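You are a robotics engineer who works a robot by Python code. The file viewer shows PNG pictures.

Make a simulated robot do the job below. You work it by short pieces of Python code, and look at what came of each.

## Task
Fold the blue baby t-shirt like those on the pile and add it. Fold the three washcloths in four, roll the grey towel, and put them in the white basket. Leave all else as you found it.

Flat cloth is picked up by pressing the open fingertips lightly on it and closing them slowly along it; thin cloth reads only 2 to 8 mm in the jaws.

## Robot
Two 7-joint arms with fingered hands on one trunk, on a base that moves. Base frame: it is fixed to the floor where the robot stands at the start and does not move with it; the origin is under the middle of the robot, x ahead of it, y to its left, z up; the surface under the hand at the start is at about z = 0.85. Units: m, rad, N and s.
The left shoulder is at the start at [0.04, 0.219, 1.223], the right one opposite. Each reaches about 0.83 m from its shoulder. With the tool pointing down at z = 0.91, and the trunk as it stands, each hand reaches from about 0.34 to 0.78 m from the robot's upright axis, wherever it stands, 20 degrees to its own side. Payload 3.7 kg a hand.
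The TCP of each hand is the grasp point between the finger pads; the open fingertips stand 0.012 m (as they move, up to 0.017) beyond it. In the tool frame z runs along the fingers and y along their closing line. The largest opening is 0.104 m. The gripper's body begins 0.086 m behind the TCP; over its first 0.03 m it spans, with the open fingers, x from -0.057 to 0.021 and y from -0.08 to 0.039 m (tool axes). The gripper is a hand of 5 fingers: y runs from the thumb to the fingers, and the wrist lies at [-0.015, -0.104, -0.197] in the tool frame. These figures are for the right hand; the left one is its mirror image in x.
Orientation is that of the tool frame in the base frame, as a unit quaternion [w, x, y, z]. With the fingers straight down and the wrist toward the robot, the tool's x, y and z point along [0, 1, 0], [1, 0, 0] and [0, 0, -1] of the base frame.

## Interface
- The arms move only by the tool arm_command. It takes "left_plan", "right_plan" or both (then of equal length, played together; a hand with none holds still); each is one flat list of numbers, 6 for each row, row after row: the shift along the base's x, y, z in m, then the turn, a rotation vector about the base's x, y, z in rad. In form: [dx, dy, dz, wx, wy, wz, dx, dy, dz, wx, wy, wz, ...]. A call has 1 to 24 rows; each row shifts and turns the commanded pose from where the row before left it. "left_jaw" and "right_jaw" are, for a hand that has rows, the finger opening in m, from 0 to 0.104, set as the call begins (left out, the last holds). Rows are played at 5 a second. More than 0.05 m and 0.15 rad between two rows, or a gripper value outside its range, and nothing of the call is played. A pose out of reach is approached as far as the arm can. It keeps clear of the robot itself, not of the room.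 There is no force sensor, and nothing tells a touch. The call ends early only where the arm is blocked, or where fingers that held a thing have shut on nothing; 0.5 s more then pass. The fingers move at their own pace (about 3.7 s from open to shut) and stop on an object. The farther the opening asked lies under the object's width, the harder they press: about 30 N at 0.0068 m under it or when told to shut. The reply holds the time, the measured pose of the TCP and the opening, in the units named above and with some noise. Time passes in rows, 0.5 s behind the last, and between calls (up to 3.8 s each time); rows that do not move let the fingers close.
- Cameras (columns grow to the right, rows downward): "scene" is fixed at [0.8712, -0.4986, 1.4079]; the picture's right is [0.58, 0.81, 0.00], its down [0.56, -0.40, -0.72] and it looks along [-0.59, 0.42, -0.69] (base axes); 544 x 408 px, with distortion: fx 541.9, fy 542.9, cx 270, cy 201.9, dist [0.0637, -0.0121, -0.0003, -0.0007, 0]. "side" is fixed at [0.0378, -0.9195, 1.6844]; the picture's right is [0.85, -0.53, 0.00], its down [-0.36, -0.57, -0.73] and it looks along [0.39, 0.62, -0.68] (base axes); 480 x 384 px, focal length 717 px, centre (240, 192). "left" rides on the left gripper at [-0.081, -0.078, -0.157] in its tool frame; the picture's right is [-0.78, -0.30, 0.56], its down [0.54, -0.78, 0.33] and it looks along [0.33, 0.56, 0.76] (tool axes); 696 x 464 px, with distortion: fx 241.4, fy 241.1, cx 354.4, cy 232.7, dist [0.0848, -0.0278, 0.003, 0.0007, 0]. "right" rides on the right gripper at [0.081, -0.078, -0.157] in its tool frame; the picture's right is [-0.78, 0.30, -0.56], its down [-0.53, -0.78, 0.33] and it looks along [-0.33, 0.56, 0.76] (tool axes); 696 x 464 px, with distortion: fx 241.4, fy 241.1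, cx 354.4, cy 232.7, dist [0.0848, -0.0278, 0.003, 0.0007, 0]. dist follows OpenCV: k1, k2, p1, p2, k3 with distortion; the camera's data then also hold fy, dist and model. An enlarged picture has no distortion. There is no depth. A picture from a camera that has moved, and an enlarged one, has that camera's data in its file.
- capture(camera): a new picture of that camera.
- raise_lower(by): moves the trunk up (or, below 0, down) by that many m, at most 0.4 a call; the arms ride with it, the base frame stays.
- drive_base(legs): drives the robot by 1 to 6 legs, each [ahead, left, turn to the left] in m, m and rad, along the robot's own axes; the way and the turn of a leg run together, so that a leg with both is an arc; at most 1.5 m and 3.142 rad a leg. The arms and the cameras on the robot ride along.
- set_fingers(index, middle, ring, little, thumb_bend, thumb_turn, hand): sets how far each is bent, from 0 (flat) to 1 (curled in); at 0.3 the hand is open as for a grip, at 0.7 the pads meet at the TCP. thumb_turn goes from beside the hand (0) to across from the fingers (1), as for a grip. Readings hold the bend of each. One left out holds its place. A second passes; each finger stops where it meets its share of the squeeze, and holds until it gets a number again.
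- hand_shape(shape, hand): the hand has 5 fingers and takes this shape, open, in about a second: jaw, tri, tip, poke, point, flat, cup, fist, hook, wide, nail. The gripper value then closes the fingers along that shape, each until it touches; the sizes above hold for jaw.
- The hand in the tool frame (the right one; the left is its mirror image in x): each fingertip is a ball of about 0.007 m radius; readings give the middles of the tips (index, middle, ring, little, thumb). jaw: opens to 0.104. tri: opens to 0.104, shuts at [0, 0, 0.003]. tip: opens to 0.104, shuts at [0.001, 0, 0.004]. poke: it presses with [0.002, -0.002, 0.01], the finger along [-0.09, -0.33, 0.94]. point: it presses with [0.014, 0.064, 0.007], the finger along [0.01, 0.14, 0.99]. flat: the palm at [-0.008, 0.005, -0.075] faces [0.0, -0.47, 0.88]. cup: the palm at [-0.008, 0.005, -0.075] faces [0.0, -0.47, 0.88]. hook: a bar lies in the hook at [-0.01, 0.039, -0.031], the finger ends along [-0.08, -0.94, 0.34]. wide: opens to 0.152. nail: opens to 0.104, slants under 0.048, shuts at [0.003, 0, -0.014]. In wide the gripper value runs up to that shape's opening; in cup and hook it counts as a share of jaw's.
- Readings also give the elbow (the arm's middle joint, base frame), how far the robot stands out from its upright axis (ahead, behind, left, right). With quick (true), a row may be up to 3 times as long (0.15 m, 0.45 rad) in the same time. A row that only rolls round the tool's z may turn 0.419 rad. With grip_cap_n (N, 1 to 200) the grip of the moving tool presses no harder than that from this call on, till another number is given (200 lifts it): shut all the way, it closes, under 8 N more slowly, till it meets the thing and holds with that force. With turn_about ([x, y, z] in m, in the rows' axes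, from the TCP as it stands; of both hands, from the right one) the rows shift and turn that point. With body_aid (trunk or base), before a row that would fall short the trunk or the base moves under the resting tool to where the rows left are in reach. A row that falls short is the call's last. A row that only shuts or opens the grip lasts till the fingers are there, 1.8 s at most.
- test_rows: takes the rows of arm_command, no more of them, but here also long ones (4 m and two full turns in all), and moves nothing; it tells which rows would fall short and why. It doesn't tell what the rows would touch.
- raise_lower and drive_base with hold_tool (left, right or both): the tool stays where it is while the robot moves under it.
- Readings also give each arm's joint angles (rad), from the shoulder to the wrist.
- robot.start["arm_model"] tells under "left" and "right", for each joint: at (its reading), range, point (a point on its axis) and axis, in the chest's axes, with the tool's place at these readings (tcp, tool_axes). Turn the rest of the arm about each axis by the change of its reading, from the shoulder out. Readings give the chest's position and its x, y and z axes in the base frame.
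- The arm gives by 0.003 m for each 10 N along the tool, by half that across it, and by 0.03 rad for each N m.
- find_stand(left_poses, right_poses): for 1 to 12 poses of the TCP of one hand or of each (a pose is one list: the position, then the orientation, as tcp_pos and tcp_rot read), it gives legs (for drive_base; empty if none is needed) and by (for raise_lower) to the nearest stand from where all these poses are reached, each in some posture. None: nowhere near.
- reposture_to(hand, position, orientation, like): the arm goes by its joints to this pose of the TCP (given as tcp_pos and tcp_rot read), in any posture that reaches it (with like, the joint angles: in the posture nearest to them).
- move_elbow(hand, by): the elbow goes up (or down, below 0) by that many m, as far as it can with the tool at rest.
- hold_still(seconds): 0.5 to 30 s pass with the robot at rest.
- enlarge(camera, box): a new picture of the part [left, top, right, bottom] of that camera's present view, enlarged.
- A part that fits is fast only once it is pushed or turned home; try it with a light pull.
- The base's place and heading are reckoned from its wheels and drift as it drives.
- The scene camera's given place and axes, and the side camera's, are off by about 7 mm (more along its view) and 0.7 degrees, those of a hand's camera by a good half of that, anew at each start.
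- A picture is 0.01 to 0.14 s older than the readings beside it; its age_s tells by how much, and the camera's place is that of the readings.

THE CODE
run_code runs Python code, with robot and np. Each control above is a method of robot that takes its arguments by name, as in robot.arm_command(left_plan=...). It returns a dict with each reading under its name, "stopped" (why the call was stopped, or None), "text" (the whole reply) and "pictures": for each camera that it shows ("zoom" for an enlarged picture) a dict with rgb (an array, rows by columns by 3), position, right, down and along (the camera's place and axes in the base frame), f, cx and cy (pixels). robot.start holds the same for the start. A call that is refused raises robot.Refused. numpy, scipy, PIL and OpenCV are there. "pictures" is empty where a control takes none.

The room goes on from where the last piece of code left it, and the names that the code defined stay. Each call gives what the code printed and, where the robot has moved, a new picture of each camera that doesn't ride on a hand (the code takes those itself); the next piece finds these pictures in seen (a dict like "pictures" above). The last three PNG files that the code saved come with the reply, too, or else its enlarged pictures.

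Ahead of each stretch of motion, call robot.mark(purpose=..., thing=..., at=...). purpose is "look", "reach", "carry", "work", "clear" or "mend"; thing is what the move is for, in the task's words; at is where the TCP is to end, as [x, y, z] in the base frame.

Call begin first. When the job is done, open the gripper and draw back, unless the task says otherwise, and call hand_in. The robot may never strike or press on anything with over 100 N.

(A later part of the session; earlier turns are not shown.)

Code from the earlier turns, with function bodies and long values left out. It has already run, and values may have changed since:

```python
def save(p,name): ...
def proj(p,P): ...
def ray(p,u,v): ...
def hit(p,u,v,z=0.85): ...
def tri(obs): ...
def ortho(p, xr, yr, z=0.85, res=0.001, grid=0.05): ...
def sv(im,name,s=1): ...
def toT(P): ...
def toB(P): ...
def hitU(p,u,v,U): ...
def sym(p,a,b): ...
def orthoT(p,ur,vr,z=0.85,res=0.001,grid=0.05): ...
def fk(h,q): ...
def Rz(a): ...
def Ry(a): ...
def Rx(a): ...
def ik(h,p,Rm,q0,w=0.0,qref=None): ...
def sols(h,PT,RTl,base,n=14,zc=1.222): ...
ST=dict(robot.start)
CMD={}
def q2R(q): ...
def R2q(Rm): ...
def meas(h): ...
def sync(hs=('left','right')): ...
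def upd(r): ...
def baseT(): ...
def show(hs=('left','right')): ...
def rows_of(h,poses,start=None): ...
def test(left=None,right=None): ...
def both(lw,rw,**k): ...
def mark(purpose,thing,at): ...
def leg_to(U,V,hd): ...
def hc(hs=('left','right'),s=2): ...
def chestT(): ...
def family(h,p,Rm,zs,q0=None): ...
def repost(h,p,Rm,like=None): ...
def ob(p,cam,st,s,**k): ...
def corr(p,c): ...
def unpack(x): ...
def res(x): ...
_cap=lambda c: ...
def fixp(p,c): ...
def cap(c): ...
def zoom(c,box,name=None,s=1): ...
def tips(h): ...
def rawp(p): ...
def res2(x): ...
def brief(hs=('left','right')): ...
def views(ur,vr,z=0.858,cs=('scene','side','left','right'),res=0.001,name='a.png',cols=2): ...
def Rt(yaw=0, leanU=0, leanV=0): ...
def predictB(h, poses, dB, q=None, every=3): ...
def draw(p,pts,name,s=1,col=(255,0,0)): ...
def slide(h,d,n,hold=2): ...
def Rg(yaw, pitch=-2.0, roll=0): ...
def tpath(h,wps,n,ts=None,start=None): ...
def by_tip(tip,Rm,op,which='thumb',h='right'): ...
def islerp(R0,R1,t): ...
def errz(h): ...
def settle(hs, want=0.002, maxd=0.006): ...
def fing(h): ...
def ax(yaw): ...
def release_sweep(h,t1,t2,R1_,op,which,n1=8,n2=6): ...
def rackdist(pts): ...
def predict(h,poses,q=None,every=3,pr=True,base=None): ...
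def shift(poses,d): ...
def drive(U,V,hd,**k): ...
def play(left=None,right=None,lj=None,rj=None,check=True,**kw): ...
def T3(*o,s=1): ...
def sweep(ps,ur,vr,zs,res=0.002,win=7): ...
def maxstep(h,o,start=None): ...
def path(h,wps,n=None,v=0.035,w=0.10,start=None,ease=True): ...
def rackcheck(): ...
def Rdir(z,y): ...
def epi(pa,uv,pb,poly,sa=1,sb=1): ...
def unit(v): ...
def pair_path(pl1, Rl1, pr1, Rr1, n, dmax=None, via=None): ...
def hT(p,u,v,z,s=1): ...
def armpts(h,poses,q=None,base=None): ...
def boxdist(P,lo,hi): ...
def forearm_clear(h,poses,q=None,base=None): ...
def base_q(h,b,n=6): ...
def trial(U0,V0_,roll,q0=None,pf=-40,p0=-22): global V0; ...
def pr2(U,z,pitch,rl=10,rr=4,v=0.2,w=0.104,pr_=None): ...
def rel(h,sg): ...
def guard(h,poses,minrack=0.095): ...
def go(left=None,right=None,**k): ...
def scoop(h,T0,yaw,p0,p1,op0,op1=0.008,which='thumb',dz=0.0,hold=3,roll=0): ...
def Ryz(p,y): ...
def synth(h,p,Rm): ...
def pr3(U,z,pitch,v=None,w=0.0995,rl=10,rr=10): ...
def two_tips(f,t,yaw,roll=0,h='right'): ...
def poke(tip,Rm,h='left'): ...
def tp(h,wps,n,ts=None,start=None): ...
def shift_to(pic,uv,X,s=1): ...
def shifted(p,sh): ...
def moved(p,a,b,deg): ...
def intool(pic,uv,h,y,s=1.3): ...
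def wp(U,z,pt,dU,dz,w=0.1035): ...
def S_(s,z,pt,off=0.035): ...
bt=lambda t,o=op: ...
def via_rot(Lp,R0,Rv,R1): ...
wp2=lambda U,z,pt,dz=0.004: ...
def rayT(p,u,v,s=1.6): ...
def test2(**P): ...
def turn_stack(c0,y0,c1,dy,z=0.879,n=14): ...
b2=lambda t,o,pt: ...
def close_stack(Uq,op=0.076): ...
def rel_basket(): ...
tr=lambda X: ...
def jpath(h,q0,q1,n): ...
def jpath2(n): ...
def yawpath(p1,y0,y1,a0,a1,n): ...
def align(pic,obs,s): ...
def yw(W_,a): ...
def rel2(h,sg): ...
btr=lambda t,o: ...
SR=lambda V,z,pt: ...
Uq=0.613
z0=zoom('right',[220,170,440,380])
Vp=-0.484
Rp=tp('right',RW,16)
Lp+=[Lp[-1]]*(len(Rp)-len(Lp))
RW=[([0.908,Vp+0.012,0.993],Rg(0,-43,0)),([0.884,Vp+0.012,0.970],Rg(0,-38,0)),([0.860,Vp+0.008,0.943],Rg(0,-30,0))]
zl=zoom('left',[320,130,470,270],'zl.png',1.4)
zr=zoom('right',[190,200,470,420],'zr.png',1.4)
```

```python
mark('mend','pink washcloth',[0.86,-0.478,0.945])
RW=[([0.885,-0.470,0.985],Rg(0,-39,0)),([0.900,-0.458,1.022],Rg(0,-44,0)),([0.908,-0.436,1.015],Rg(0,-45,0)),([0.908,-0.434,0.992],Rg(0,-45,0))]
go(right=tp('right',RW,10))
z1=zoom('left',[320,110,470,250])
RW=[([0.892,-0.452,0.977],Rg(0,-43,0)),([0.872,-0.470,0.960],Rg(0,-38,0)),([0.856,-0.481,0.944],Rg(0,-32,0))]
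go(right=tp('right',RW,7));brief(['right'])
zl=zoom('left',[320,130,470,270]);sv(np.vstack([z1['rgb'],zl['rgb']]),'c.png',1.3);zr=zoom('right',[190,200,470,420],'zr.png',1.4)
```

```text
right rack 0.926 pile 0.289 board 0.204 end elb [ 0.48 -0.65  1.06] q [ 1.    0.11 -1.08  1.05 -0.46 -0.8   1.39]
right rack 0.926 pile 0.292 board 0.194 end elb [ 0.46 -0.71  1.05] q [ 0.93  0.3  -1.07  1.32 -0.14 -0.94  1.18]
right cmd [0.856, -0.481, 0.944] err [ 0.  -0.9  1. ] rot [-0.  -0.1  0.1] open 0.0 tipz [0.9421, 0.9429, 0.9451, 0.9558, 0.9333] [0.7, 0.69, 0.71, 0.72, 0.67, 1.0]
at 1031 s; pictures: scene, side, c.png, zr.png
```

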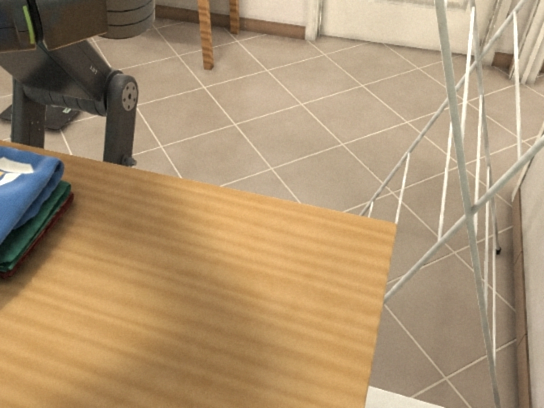

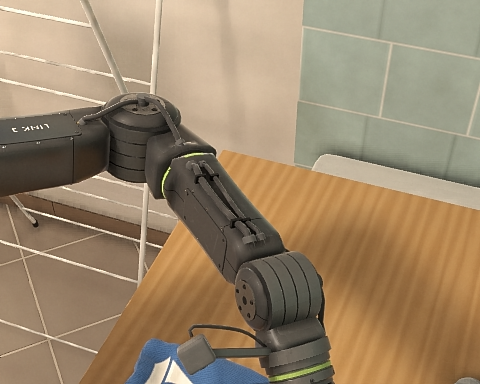

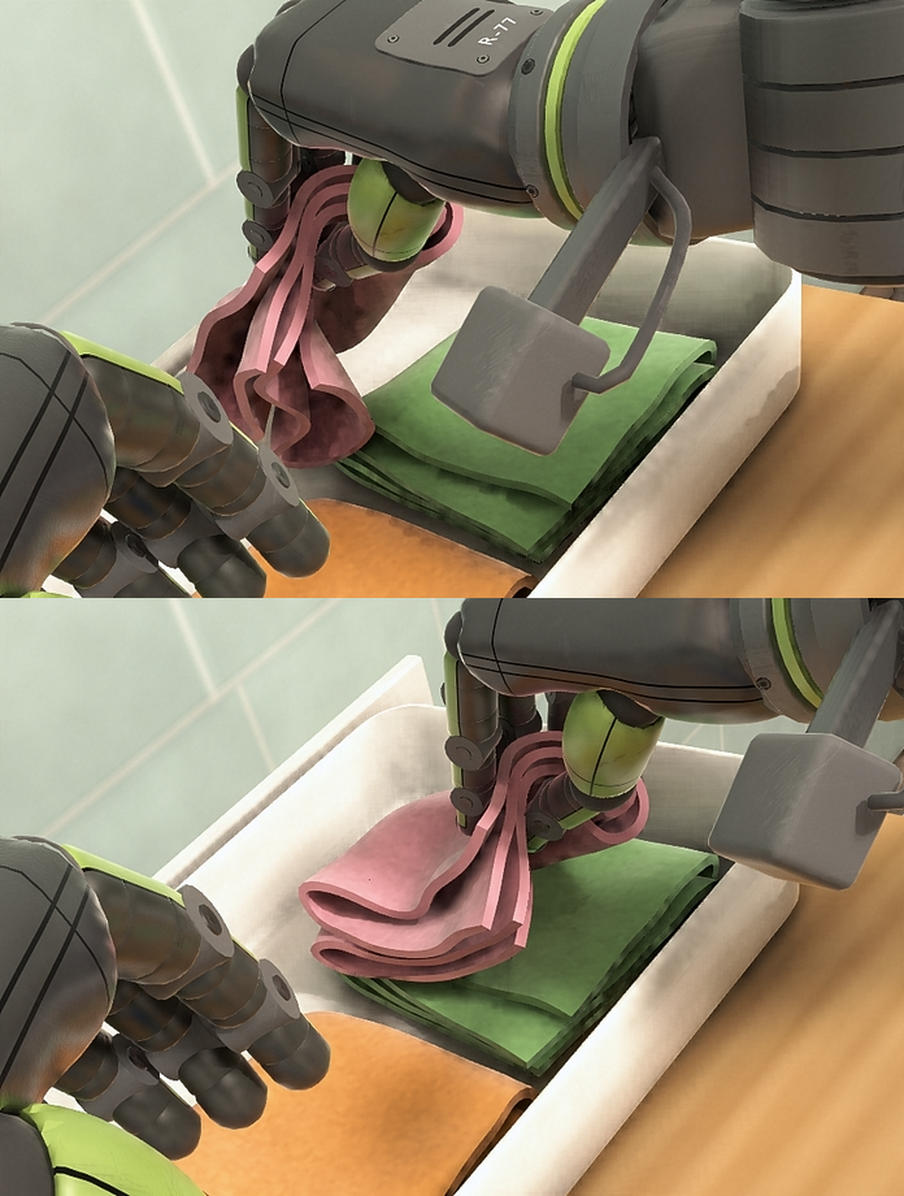

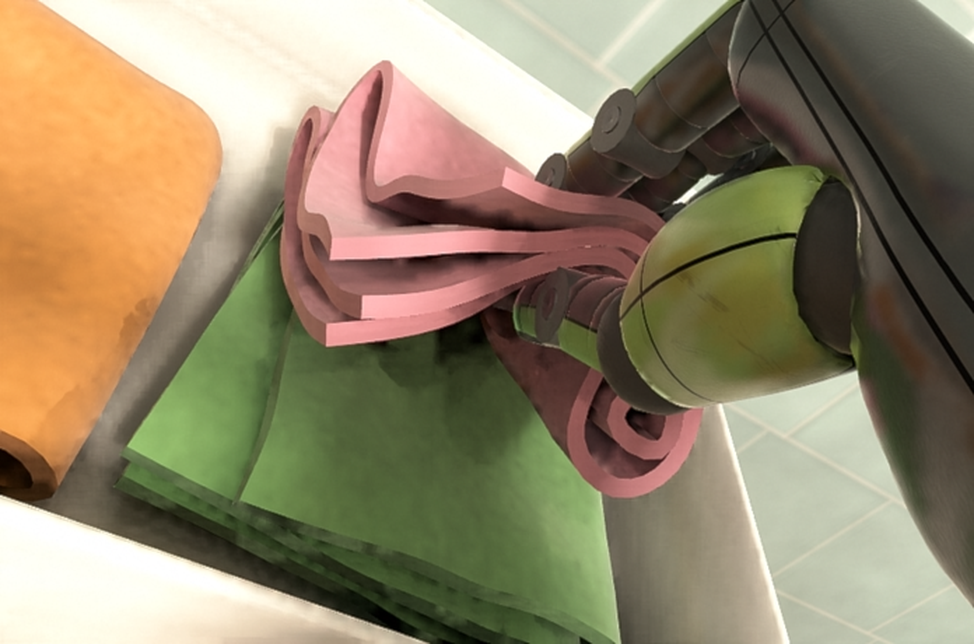

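```python
mark('carry','pink washcloth',[0.84,-0.485,0.913])
go(right=tp('right',[([0.846,-0.484,0.927],Rg(0,-24,0)),([0.840,-0.485,0.913],Rg(0,-19,0))],4));brief(['right'])
z1=zoom('left',[320,130,470,270])
rows=rel_basket()
mark('clear','pink washcloth',rows[-1][0])
go(right=rows,rj=0.042);brief(['right'])
l=cap('left');r=cap('right');zl=zoom('left',[320,130,470,270]);sv(np.vstack([z1['rgb'],zl['rgb']]),'c.png',1.2);zr=zoom('right',[190,200,470,420],'zr.png',1.3)
sv(np.hstack([orthoT(l,(0.72,1.02),(-0.60,-0.15),z=0.895),orthoT(r,(0.72,1.02),(-0.60,-0.15),z=0.898)]),'a.png',1.4)
```

```text
right rack 0.926 pile 0.328 board 0.202 end elb [ 0.46 -0.7   1.06] q [ 0.97  0.29 -1.08  1.27  0.15 -1.02  1.03]
right cmd [0.84, -0.485, 0.913] err [-0.3 -1.3  2.1] rot [ 0.3 -0.2 -0.1] open 0.0 tipz [0.9117, 0.9112, 0.9144, 0.9266, 0.9063] [0.7, 0.7, 0.71, 0.72, 0.67, 1.0]
right rack 0.926 pile 0.336 board 0.209 end elb [ 0.48 -0.71  1.08] q [ 1.07  0.3  -1.03  1.35  0.39 -1.25  0.89]
right cmd [0.818, -0.485, 0.963] err [-0.3 -1.7  2.1] rot [ 0.2 -0.4  0. ] open 0.042 tipz [0.9661, 0.9653, 0.9698, 0.9824, 0.9569] [0.53, 0.54, 0.54, 0.54, 0.54, 1.0]
at 1035 s; pictures: scene, side, c.png, zr.png, a.png
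```

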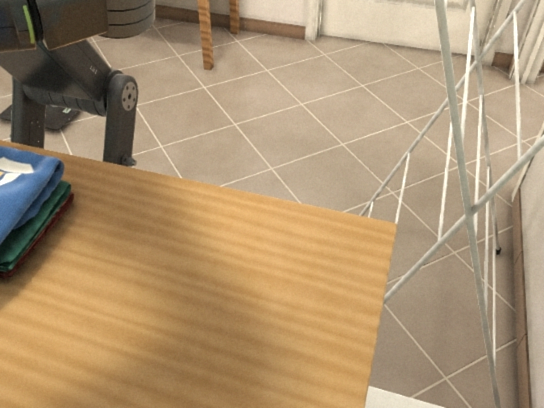

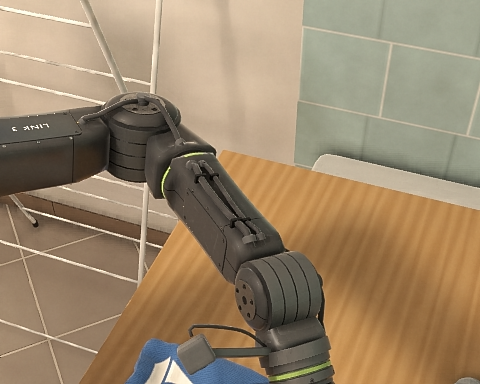

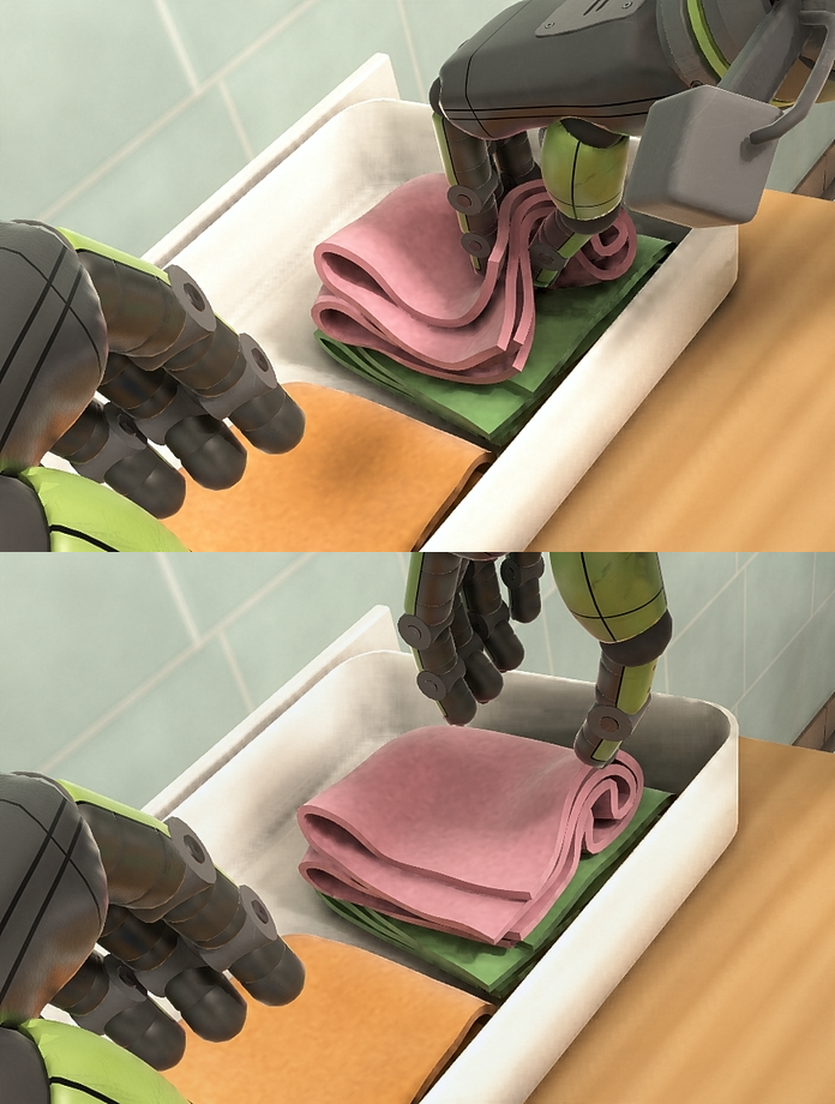

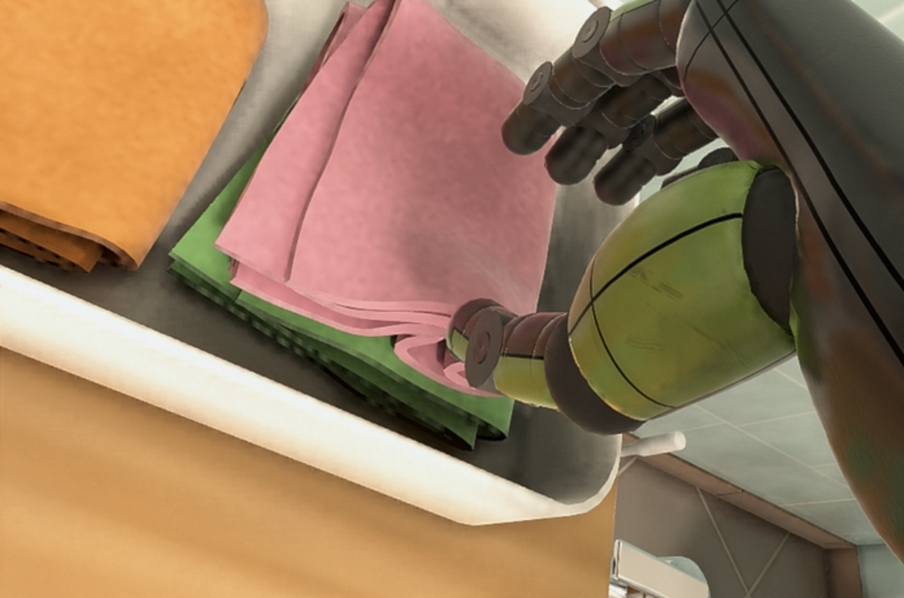

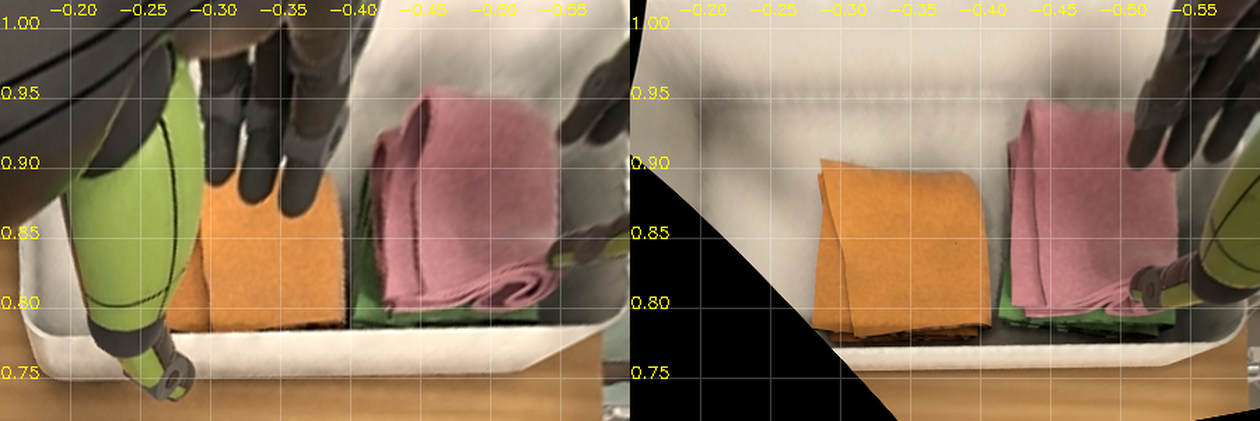

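```python
zl=zoom('left',[395,150,455,215],'zl.png',1.5);zr=zoom('right',[280,280,390,370],'zr.png',1.5)
print(toT(zl['position']),toT(zr['position']),tips('right'))
```

```text
[ 0.601 -0.22   1.188] [ 0.713 -0.403  1.108] [[ 0.846 -0.48   0.966]
 [ 0.846 -0.497  0.965]
 [ 0.846 -0.513  0.97 ]
 [ 0.846 -0.53   0.982]
 [ 0.789 -0.487  0.957]]
at 1035 s; pictures: zl.png, zr.png
```

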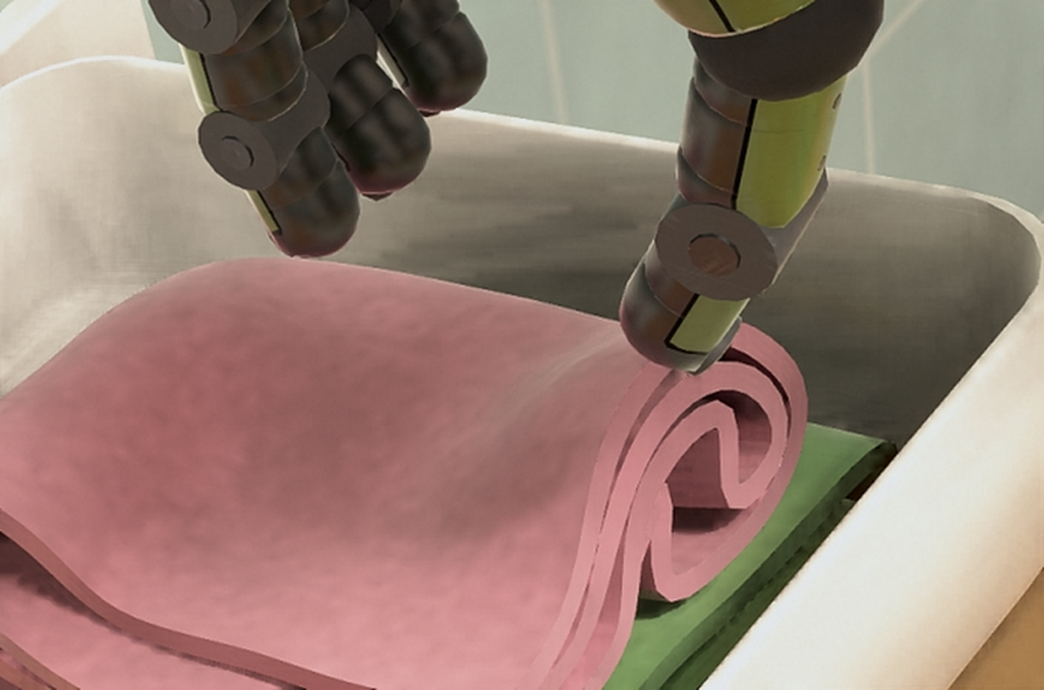

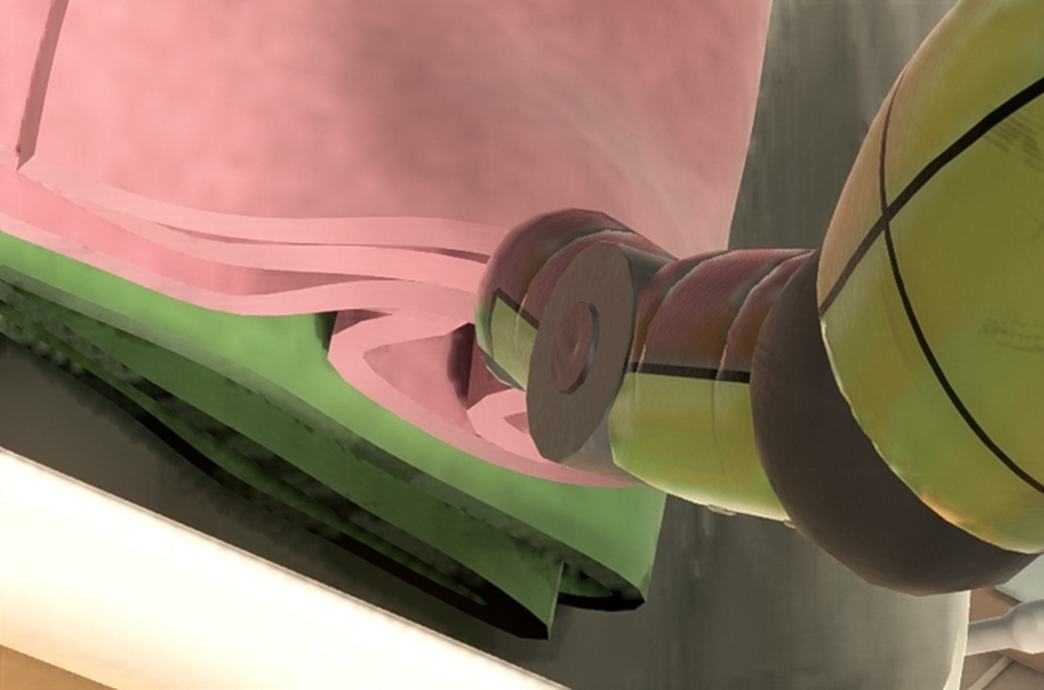

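```python
print('outer bottom-left');A_=T3((zl,655,597),(zr,330,360),s=1.5)
print('inner crease');B_=T3((zl,728,508),(zr,470,412),s=1.5)
print('L4 left corner'); 
for uv in [(752,440),(690,490),(700,545),(720,405),(745,325),(805,410),(655,490),(620,560)]:
    o_,d=rayT(zl,*uv,s=1.5);print(uv,[np.round(o_+d*(U-o_[0])/d[0],3).tolist() for U in (0.80,0.807,0.814)])
eL=[(540,680),(575,560),(600,440),(640,365)]
for uv in [(200,212),(350,216),(480,226)]: epi(zr,uv,zl,eL,1.5,1.5)
print([np.round(proj(zl,toB(t))*1.5) for t in tips('right')[[0,4]]],[np.round(proj(zr,toB(t))*1.5) for t in tips('right')[[4]]])
```

```text
outer bottom-left
[ 0.803 -0.492  0.889] [0.0033, 0.0033]
inner crease
[ 0.802 -0.51   0.894] [0.0021, 0.0021]
L4 left corner
(752, 440) [[0.8, -0.512, 0.908], [0.807, -0.522, 0.898], [0.814, -0.532, 0.888]]
(690, 490) [[0.8, -0.495, 0.911], [0.807, -0.504, 0.901], [0.814, -0.514, 0.892]]
(700, 545) [[0.8, -0.495, 0.899], [0.807, -0.505, 0.889], [0.814, -0.515, 0.879]]
(720, 405) [[0.8, -0.505, 0.921], [0.807, -0.515, 0.911], [0.814, -0.525, 0.902]]
(745, 325) [[0.8, -0.513, 0.93], [0.807, -0.523, 0.921], [0.814, -0.534, 0.912]]
(805, 410) [[0.8, -0.527, 0.903], [0.807, -0.538, 0.893], [0.814, -0.549, 0.883]]
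(655, 490) [[0.8, -0.486, 0.918], [0.807, -0.495, 0.908], [0.814, -0.505, 0.899]]
(620, 560) [[0.8, -0.475, 0.912], [0.807, -0.484, 0.902], [0.814, -0.493, 0.893]]
[ 0.771 -0.444  0.976] 0.0
[ 0.783 -0.461  0.962] 0.0
[ 0.795 -0.48   0.948] 0.0001
[array([339., 200.]), array([697., 293.])] [array([576., 286.])]
at 1035 s; pictures: none, as the robot has not moved
```

```python
tr_=tips('right');zl_=align(zl,[((316,215),tr_[0]),((665,320),tr_[4])],1.5)
print('outer bottom-left');A_=T3((zl_,655,597),(zr,330,360),s=1.5)
print('inner crease');B_=T3((zl_,728,508),(zr,470,412),s=1.5)
for nm,uv in [('inner cavity',(752,440)),('pocket',(690,490)),('outer cavity',(700,545)),('L2 arch',(720,405)),('top',(745,325)),('right',(805,410)),('hump',(655,490)),('green corner',(893,445))]:
    o_,d=rayT(zl_,*uv,s=1.5);print(nm,[np.round(o_+d*(U-o_[0])/d[0],3).tolist() for U in (0.80,0.805,0.81)])
T3((zl_,890,447),(zr,643,597),s=1.5)
```

```text
shift [-0.003 -0.004  0.002]
outer bottom-left
[ 0.799 -0.49   0.896] [0.0014, 0.0014]
inner crease
[ 0.797 -0.507  0.902] [0.0002, 0.0002]
inner cavity [[0.8, -0.519, 0.906], [0.805, -0.527, 0.899], [0.81, -0.534, 0.892]]
pocket [[0.8, -0.502, 0.909], [0.805, -0.509, 0.902], [0.81, -0.515, 0.895]]
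outer cavity [[0.8, -0.503, 0.897], [0.805, -0.509, 0.89], [0.81, -0.516, 0.882]]
L2 arch [[0.8, -0.512, 0.919], [0.805, -0.519, 0.912], [0.81, -0.526, 0.905]]
top [[0.8, -0.52, 0.928], [0.805, -0.528, 0.922], [0.81, -0.535, 0.915]]
right [[0.8, -0.535, 0.901], [0.805, -0.542, 0.894], [0.81, -0.55, 0.886]]
hump [[0.8, -0.493, 0.916], [0.805, -0.5, 0.909], [0.81, -0.506, 0.903]]
green corner [[0.8, -0.56, 0.874], [0.805, -0.569, 0.866], [0.81, -0.577, 0.858]]
[ 0.792 -0.546  0.886] [0.0002, 0.0002]
at 1035 s; pictures: none, as the robot has not moved
```

```python
Rt_=Rg(0,-19,0);opq=0.056
bt=lambda t:by_tip(t,Rt_,opq,'thumb','right')
mark('mend','pink washcloth: smooth the curled crease',bt([0.808,-0.518,0.903])[0])
go(right=tp('right',[bt([0.786,-0.512,0.935]),bt([0.793,-0.518,0.913])],6)+[bt([0.793,-0.518,0.913])],rj=opq);print(tips('right'))
zl=zoom('left',[395,150,455,215],'zl.png',1.4);zr=zoom('right',[280,240,400,350],'zr.png',1.4)
```

```text
right rack 0.926 pile 0.368 board 0.217 end elb [ 0.45 -0.74  1.06] q [ 0.95  0.4  -1.06  1.41  0.19 -1.05  1.01]
[[ 0.861 -0.513  0.937]
 [ 0.86  -0.53   0.936]
 [ 0.859 -0.545  0.941]
 [ 0.856 -0.562  0.952]
 [ 0.793 -0.519  0.914]]
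at 1037 s; pictures: scene, side, zl.png, zr.png
```

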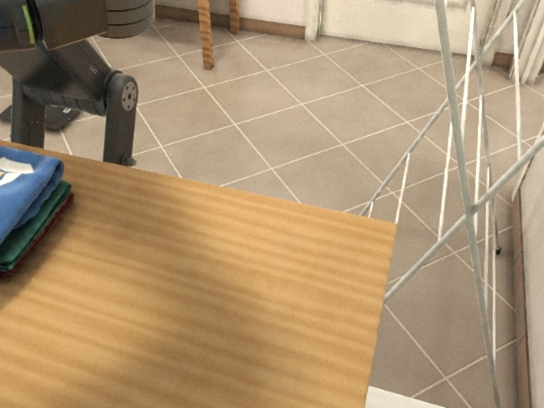

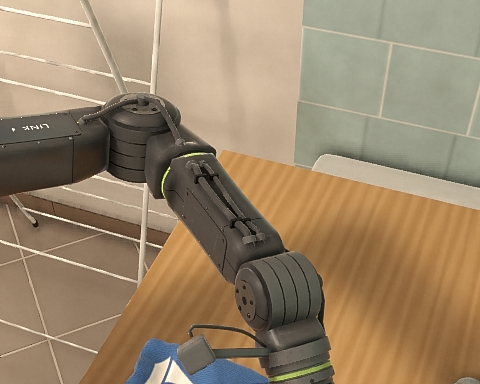

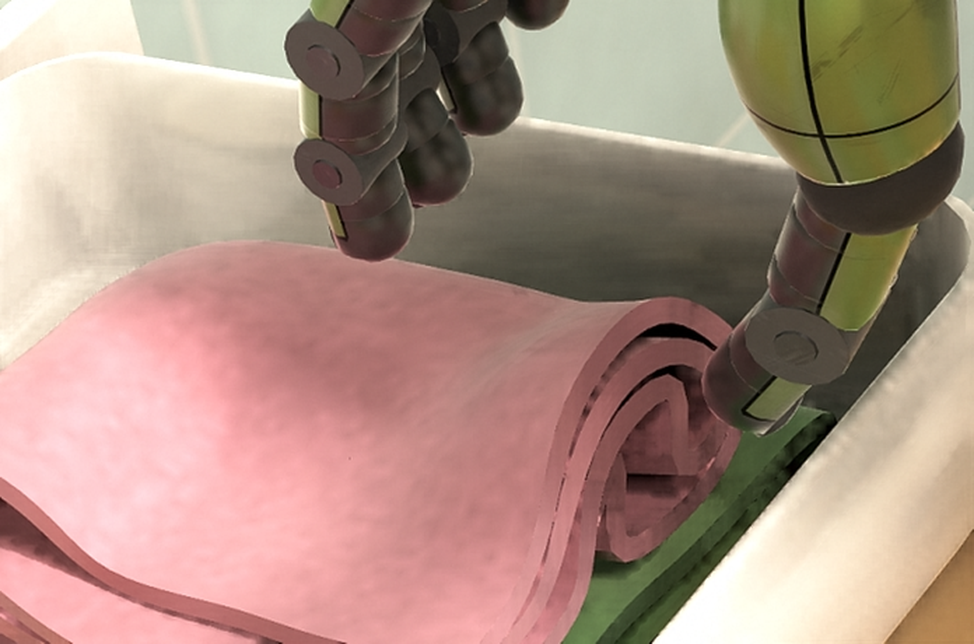

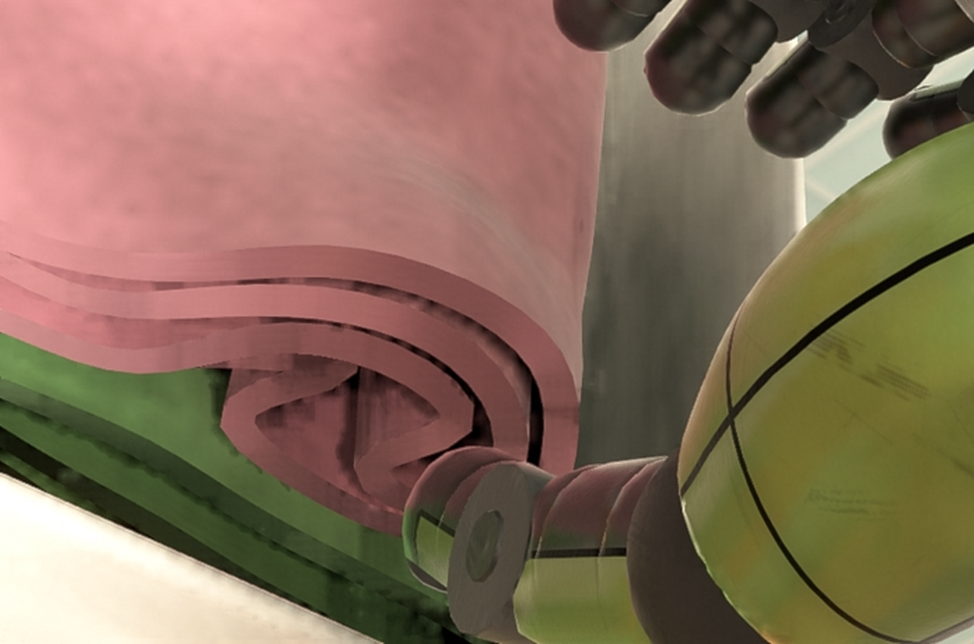

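```python
tr_=tips('right');zl_=align(zl,[((375,218),tr_[0]),((745,388),tr_[4])],1.4)
T3((zl_,675,385),(zr,462,415),s=1.4);T3((zl_,685,478),(zr,365,472),s=1.4)
go(right=tp('right',[bt([0.802,-0.518,0.907]),bt([0.810,-0.518,0.906])],4));print(tips('right')[4])
z1=zoom('right',[280,240,400,350])
go(right=tp('right',[bt([0.812,-0.526,0.915]),bt([0.813,-0.538,0.917]),bt([0.813,-0.548,0.911])],7))
zl=zoom('left',[385,145,455,215],'zl.png',1.4);zr=zoom('right',[260,220,400,350]);sv(np.vstack([z1['rgb'],zr['rgb']]),'c.png',1.2)
```

```text
shift [-0.001 -0.003  0.002]
[ 0.803 -0.514  0.914] [0.0, 0.0]
[ 0.801 -0.512  0.896] [0.0001, 0.0001]
right rack 0.926 pile 0.367 board 0.215 end elb [ 0.46 -0.73  1.06] q [ 0.98  0.37 -1.08  1.31  0.2  -0.99  1.  ]
[ 0.809 -0.518  0.907]
right rack 0.926 pile 0.371 board 0.218 end elb [ 0.45 -0.75  1.07] q [ 0.98  0.43 -1.06  1.33  0.25 -0.96  0.96]
at 1040 s; pictures: scene, side, zl.png, c.png
```

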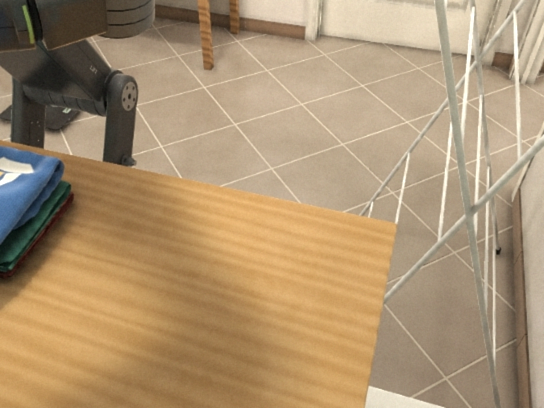

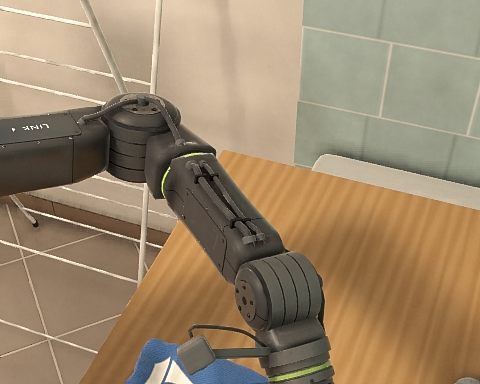

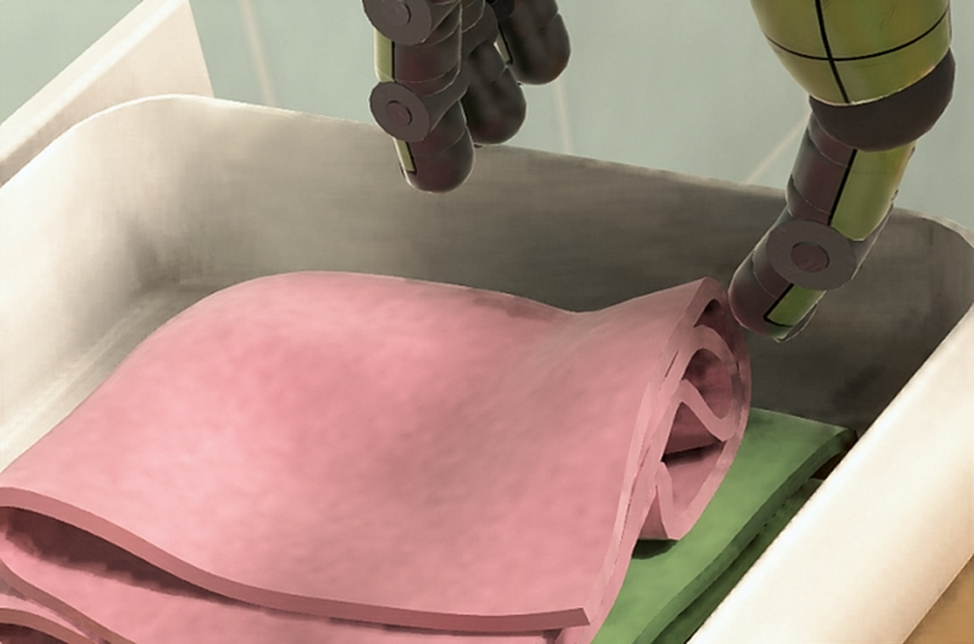

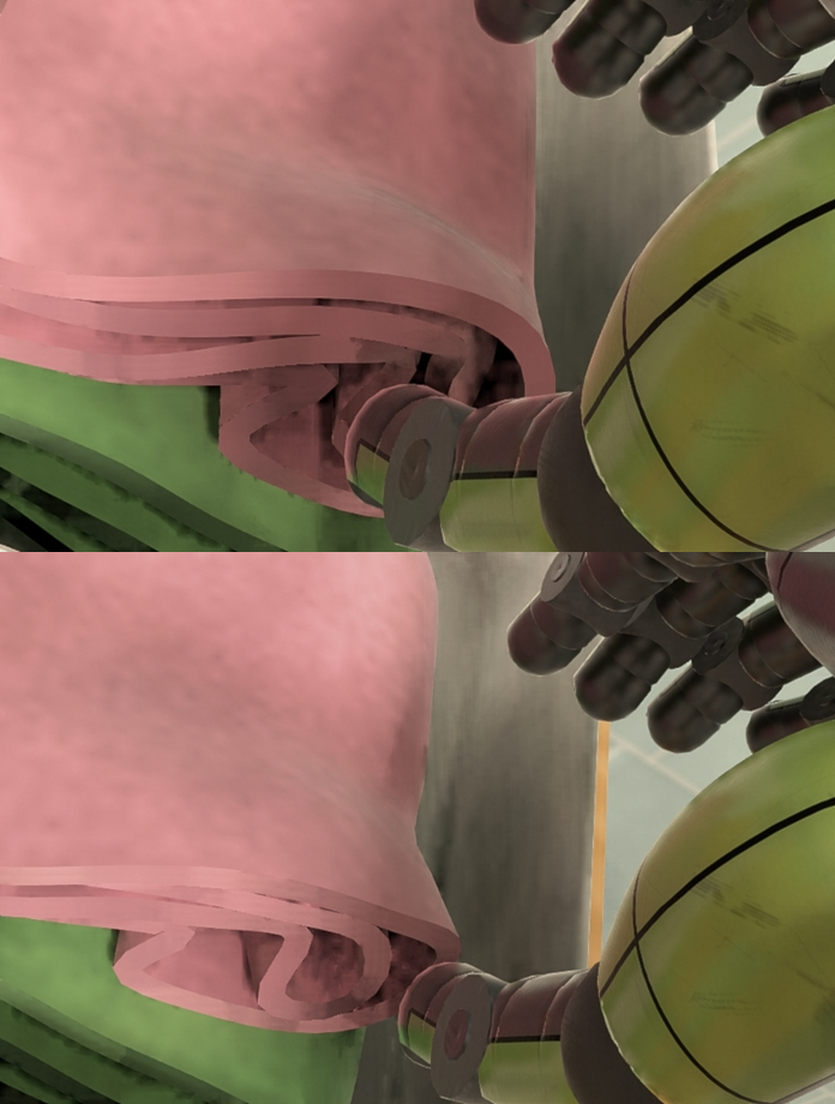

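```python
for yw_,pt,rl in ((75,-10,-28),(65,-15,-22),(60,-20,-15),(85,-15,-35)):
    Rm_=Rg(yw_,pt,rl);P_=tp('right',[([0.83,-0.55,0.965],islerp(CMD['right'][1],Rm_,0.3)),([0.855,-0.53,0.95],Rm_),([0.862,-0.525,0.905],Rm_)],14)
    print(yw_,pt,rl,test2(right=P_)[:120]);predict('right',P_,every=0)
l=cap('left');r=cap('right');zl=zoom('left',[335,145,460,250],'zl.png',1.4)
sv(np.hstack([orthoT(l,(0.74,1.0),(-0.60,-0.38),z=0.905,res=0.0005),orthoT(r,(0.74,1.0),(-0.60,-0.38),z=0.908,res=0.0005)]),'a.png',1.3)
```

```text
75 -10 -28 every row is in reach
right rack 0.927 worst err 0.0001 lowest elbow over board 1.07 end elb [ 0.478 -0.737  1.103] q [ 1.13  0.4  -1.17  0.88  1.68 -0.65 -1.31]
65 -15 -22 every row is in reach
right rack 0.927 worst err 0.0001 lowest elbow over board 1.07 end elb [ 0.474 -0.742  1.098] q [ 1.1   0.42 -1.15  0.92  1.61 -0.58 -1.07]
60 -20 -15 every row is in reach
right rack 0.927 worst err 0.0001 lowest elbow over board 1.07 end elb [ 0.47  -0.737  1.087] q [ 1.06  0.4  -1.04  0.87  1.69 -0.62 -1.1 ]
85 -15 -35 every row is in reach
right rack 0.927 worst err 0.0002 lowest elbow over board 1.07 end elb [ 0.47  -0.739  1.088] q [ 1.06  0.41 -1.07  0.83  1.96 -0.68 -1.78]
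at 1040 s; pictures: scene, side, zl.png, a.png
```

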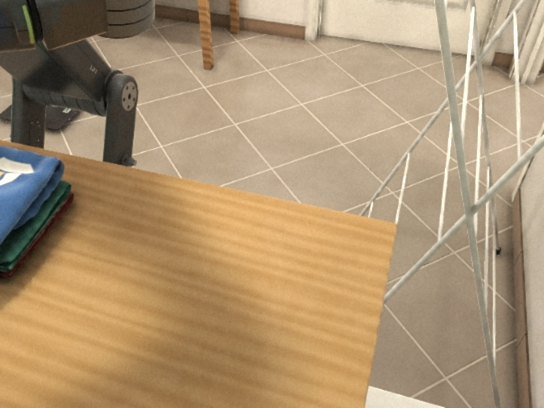

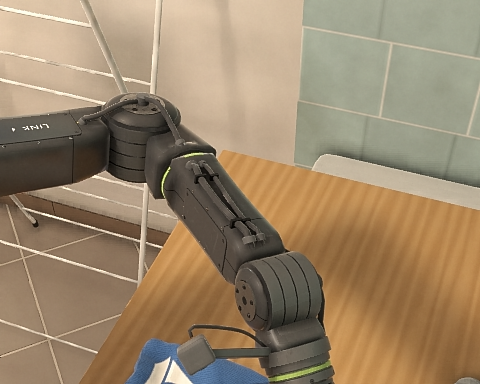

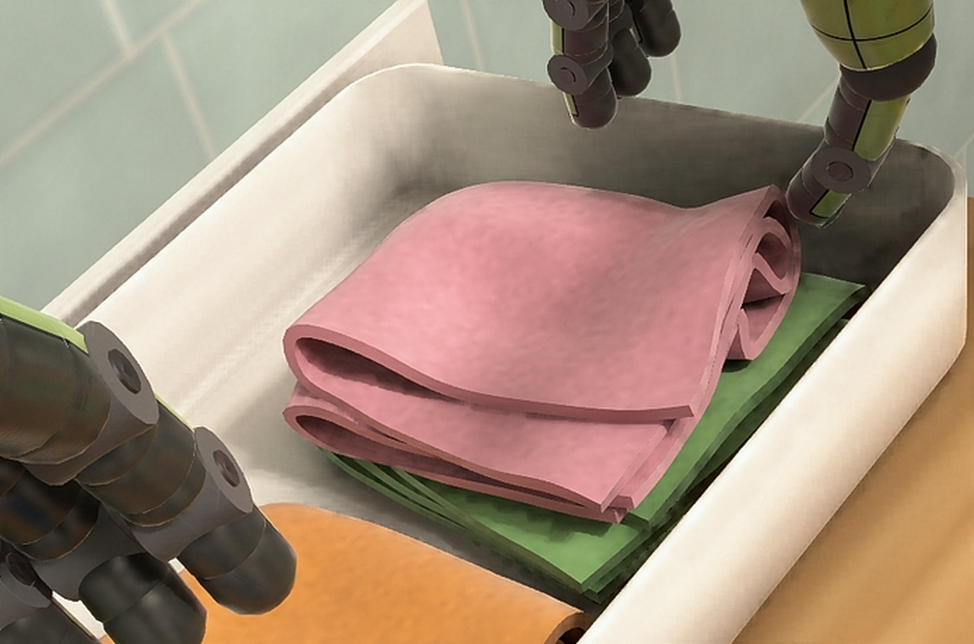

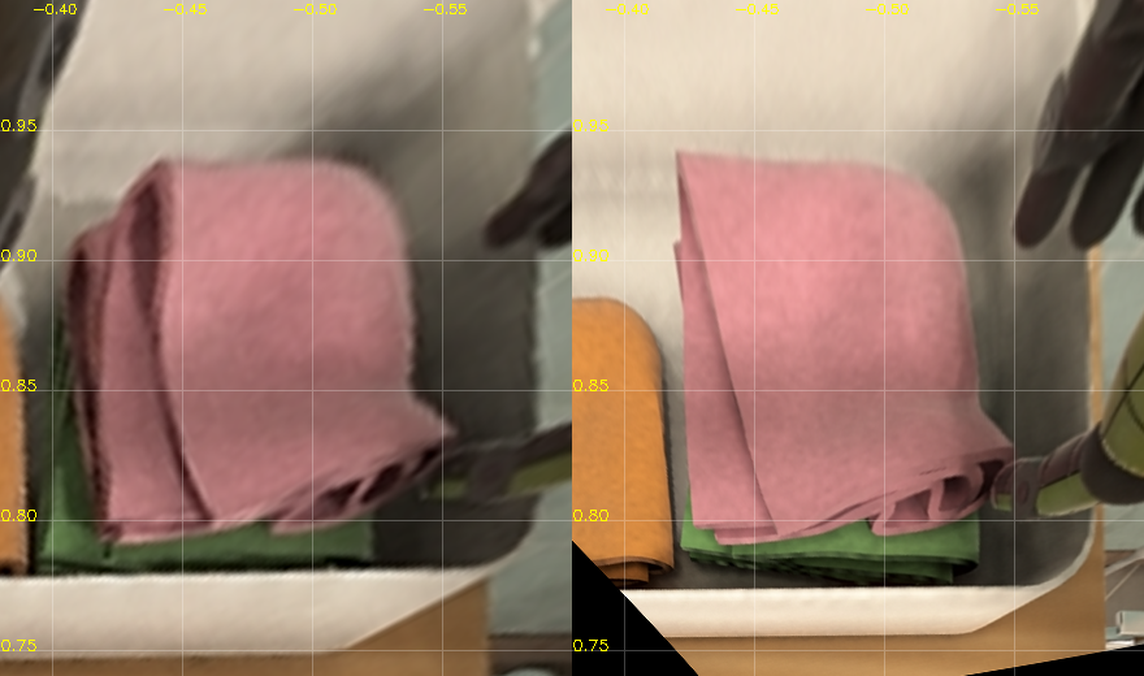

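```python
Rm_=Rg(80,-8,-28);Pk=np.array([0.868,-0.522,0.913])
P_=tp('right',[([0.838,-0.552,0.955],islerp(CMD['right'][1],Rm_,0.2)),([0.858,-0.535,0.965],islerp(CMD['right'][1],Rm_,0.75)),(Pk+[0,0,0.022],Rm_),(Pk,Rm_)],15)
mark('mend','pink washcloth: lift the tucked crease',Pk)
go(right=P_,rj=0.036);print(tips('right'))
zl=zoom('left',[335,130,460,250],'zl.png',1.4);zr=zoom('right',[220,190,440,380],'zr.png',1.4)
```

```text
right rack 0.927 pile 0.399 board 0.223 end elb [ 0.49 -0.72  1.11] q [ 1.16  0.34 -1.11  0.75  1.72 -0.77 -1.48]
[[ 0.869 -0.497  0.913]
 [ 0.883 -0.502  0.92 ]
 [ 0.896 -0.504  0.932]
 [ 0.905 -0.507  0.949]
 [ 0.865 -0.548  0.908]]
at 1047 s; pictures: scene, side, zl.png, zr.png
```

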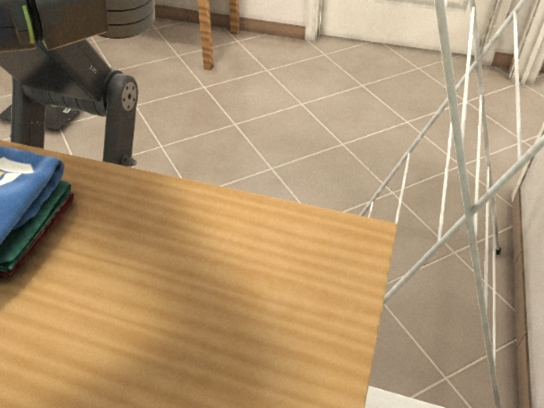

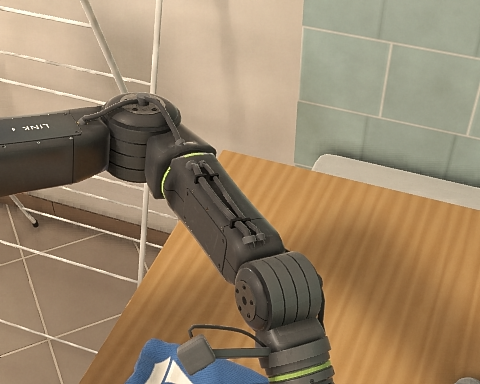

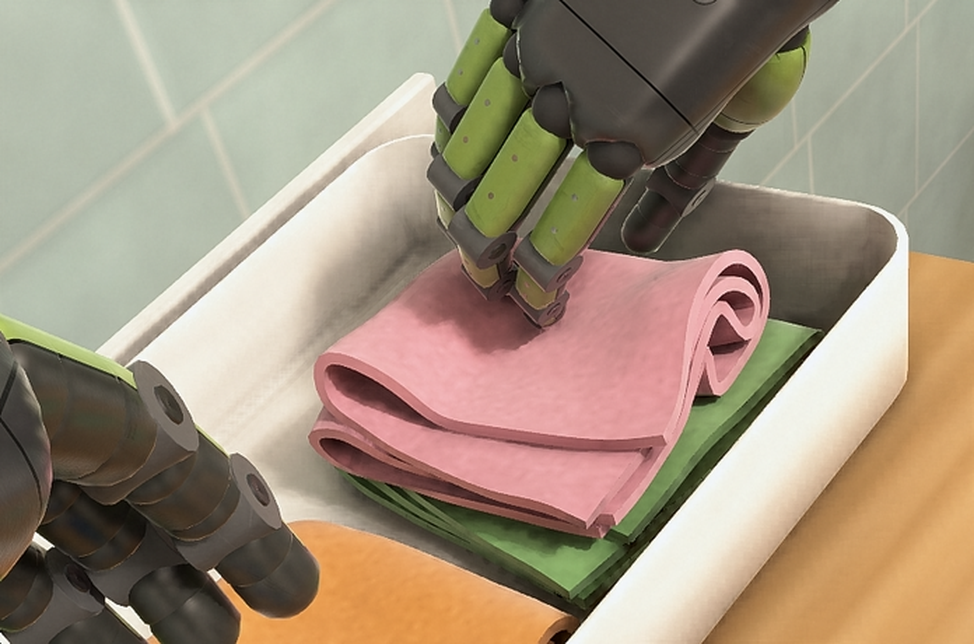

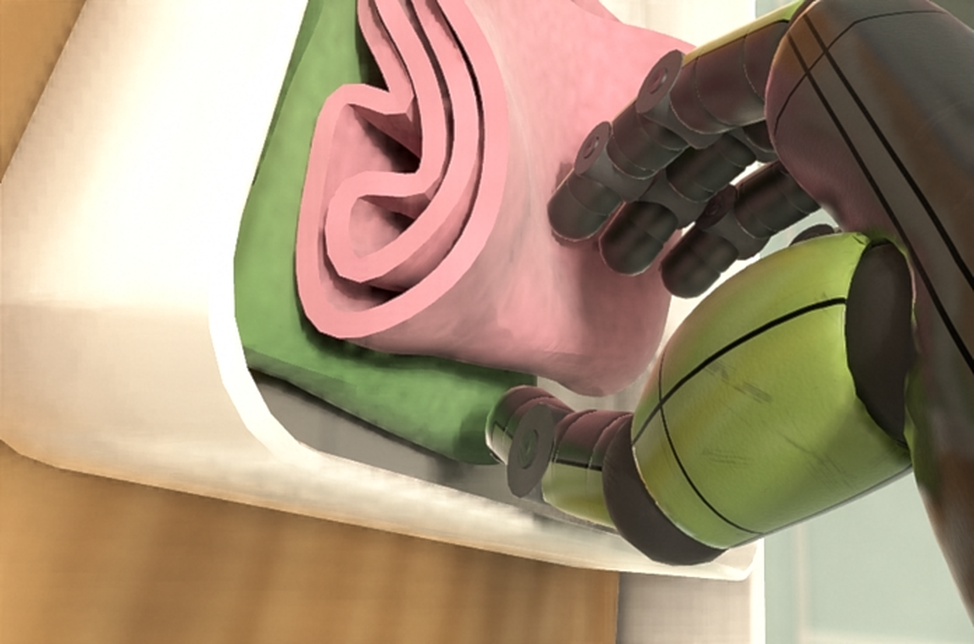

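```python
Pk=np.array([0.864,-0.518,0.906])
go(right=slide('right',Pk-CMD['right'][0],2,hold=6),rj=0.0);print(ST['right_opening'])
z1=zoom('right',[220,190,440,380])
go(right=tp('right',[(Pk+[0,-0.002,0.025],Rm_),(Pk+[0,0.004,0.05],Rg(80,0,-28))],6));print(ST['right_opening'])
zl=zoom('left',[335,110,460,250],'zl.png',1.4);zr=zoom('right',[180,170,440,400]);sv(np.vstack([z1['rgb'],zr['rgb']]),'c.png',1.2)
```

```text
right rack 0.927 pile 0.475 board 0.218 end elb [ 0.49 -0.72  1.11] q [ 1.16  0.35 -1.18  0.78  1.76 -0.73 -1.47]
0.0
right rack 0.926 pile 0.476 board 0.224 end elb [ 0.5  -0.72  1.15] q [ 1.31  0.36 -1.3   0.86  1.62 -0.82 -1.22]
0.0
at 1051 s; pictures: scene, side, zl.png, c.png
```

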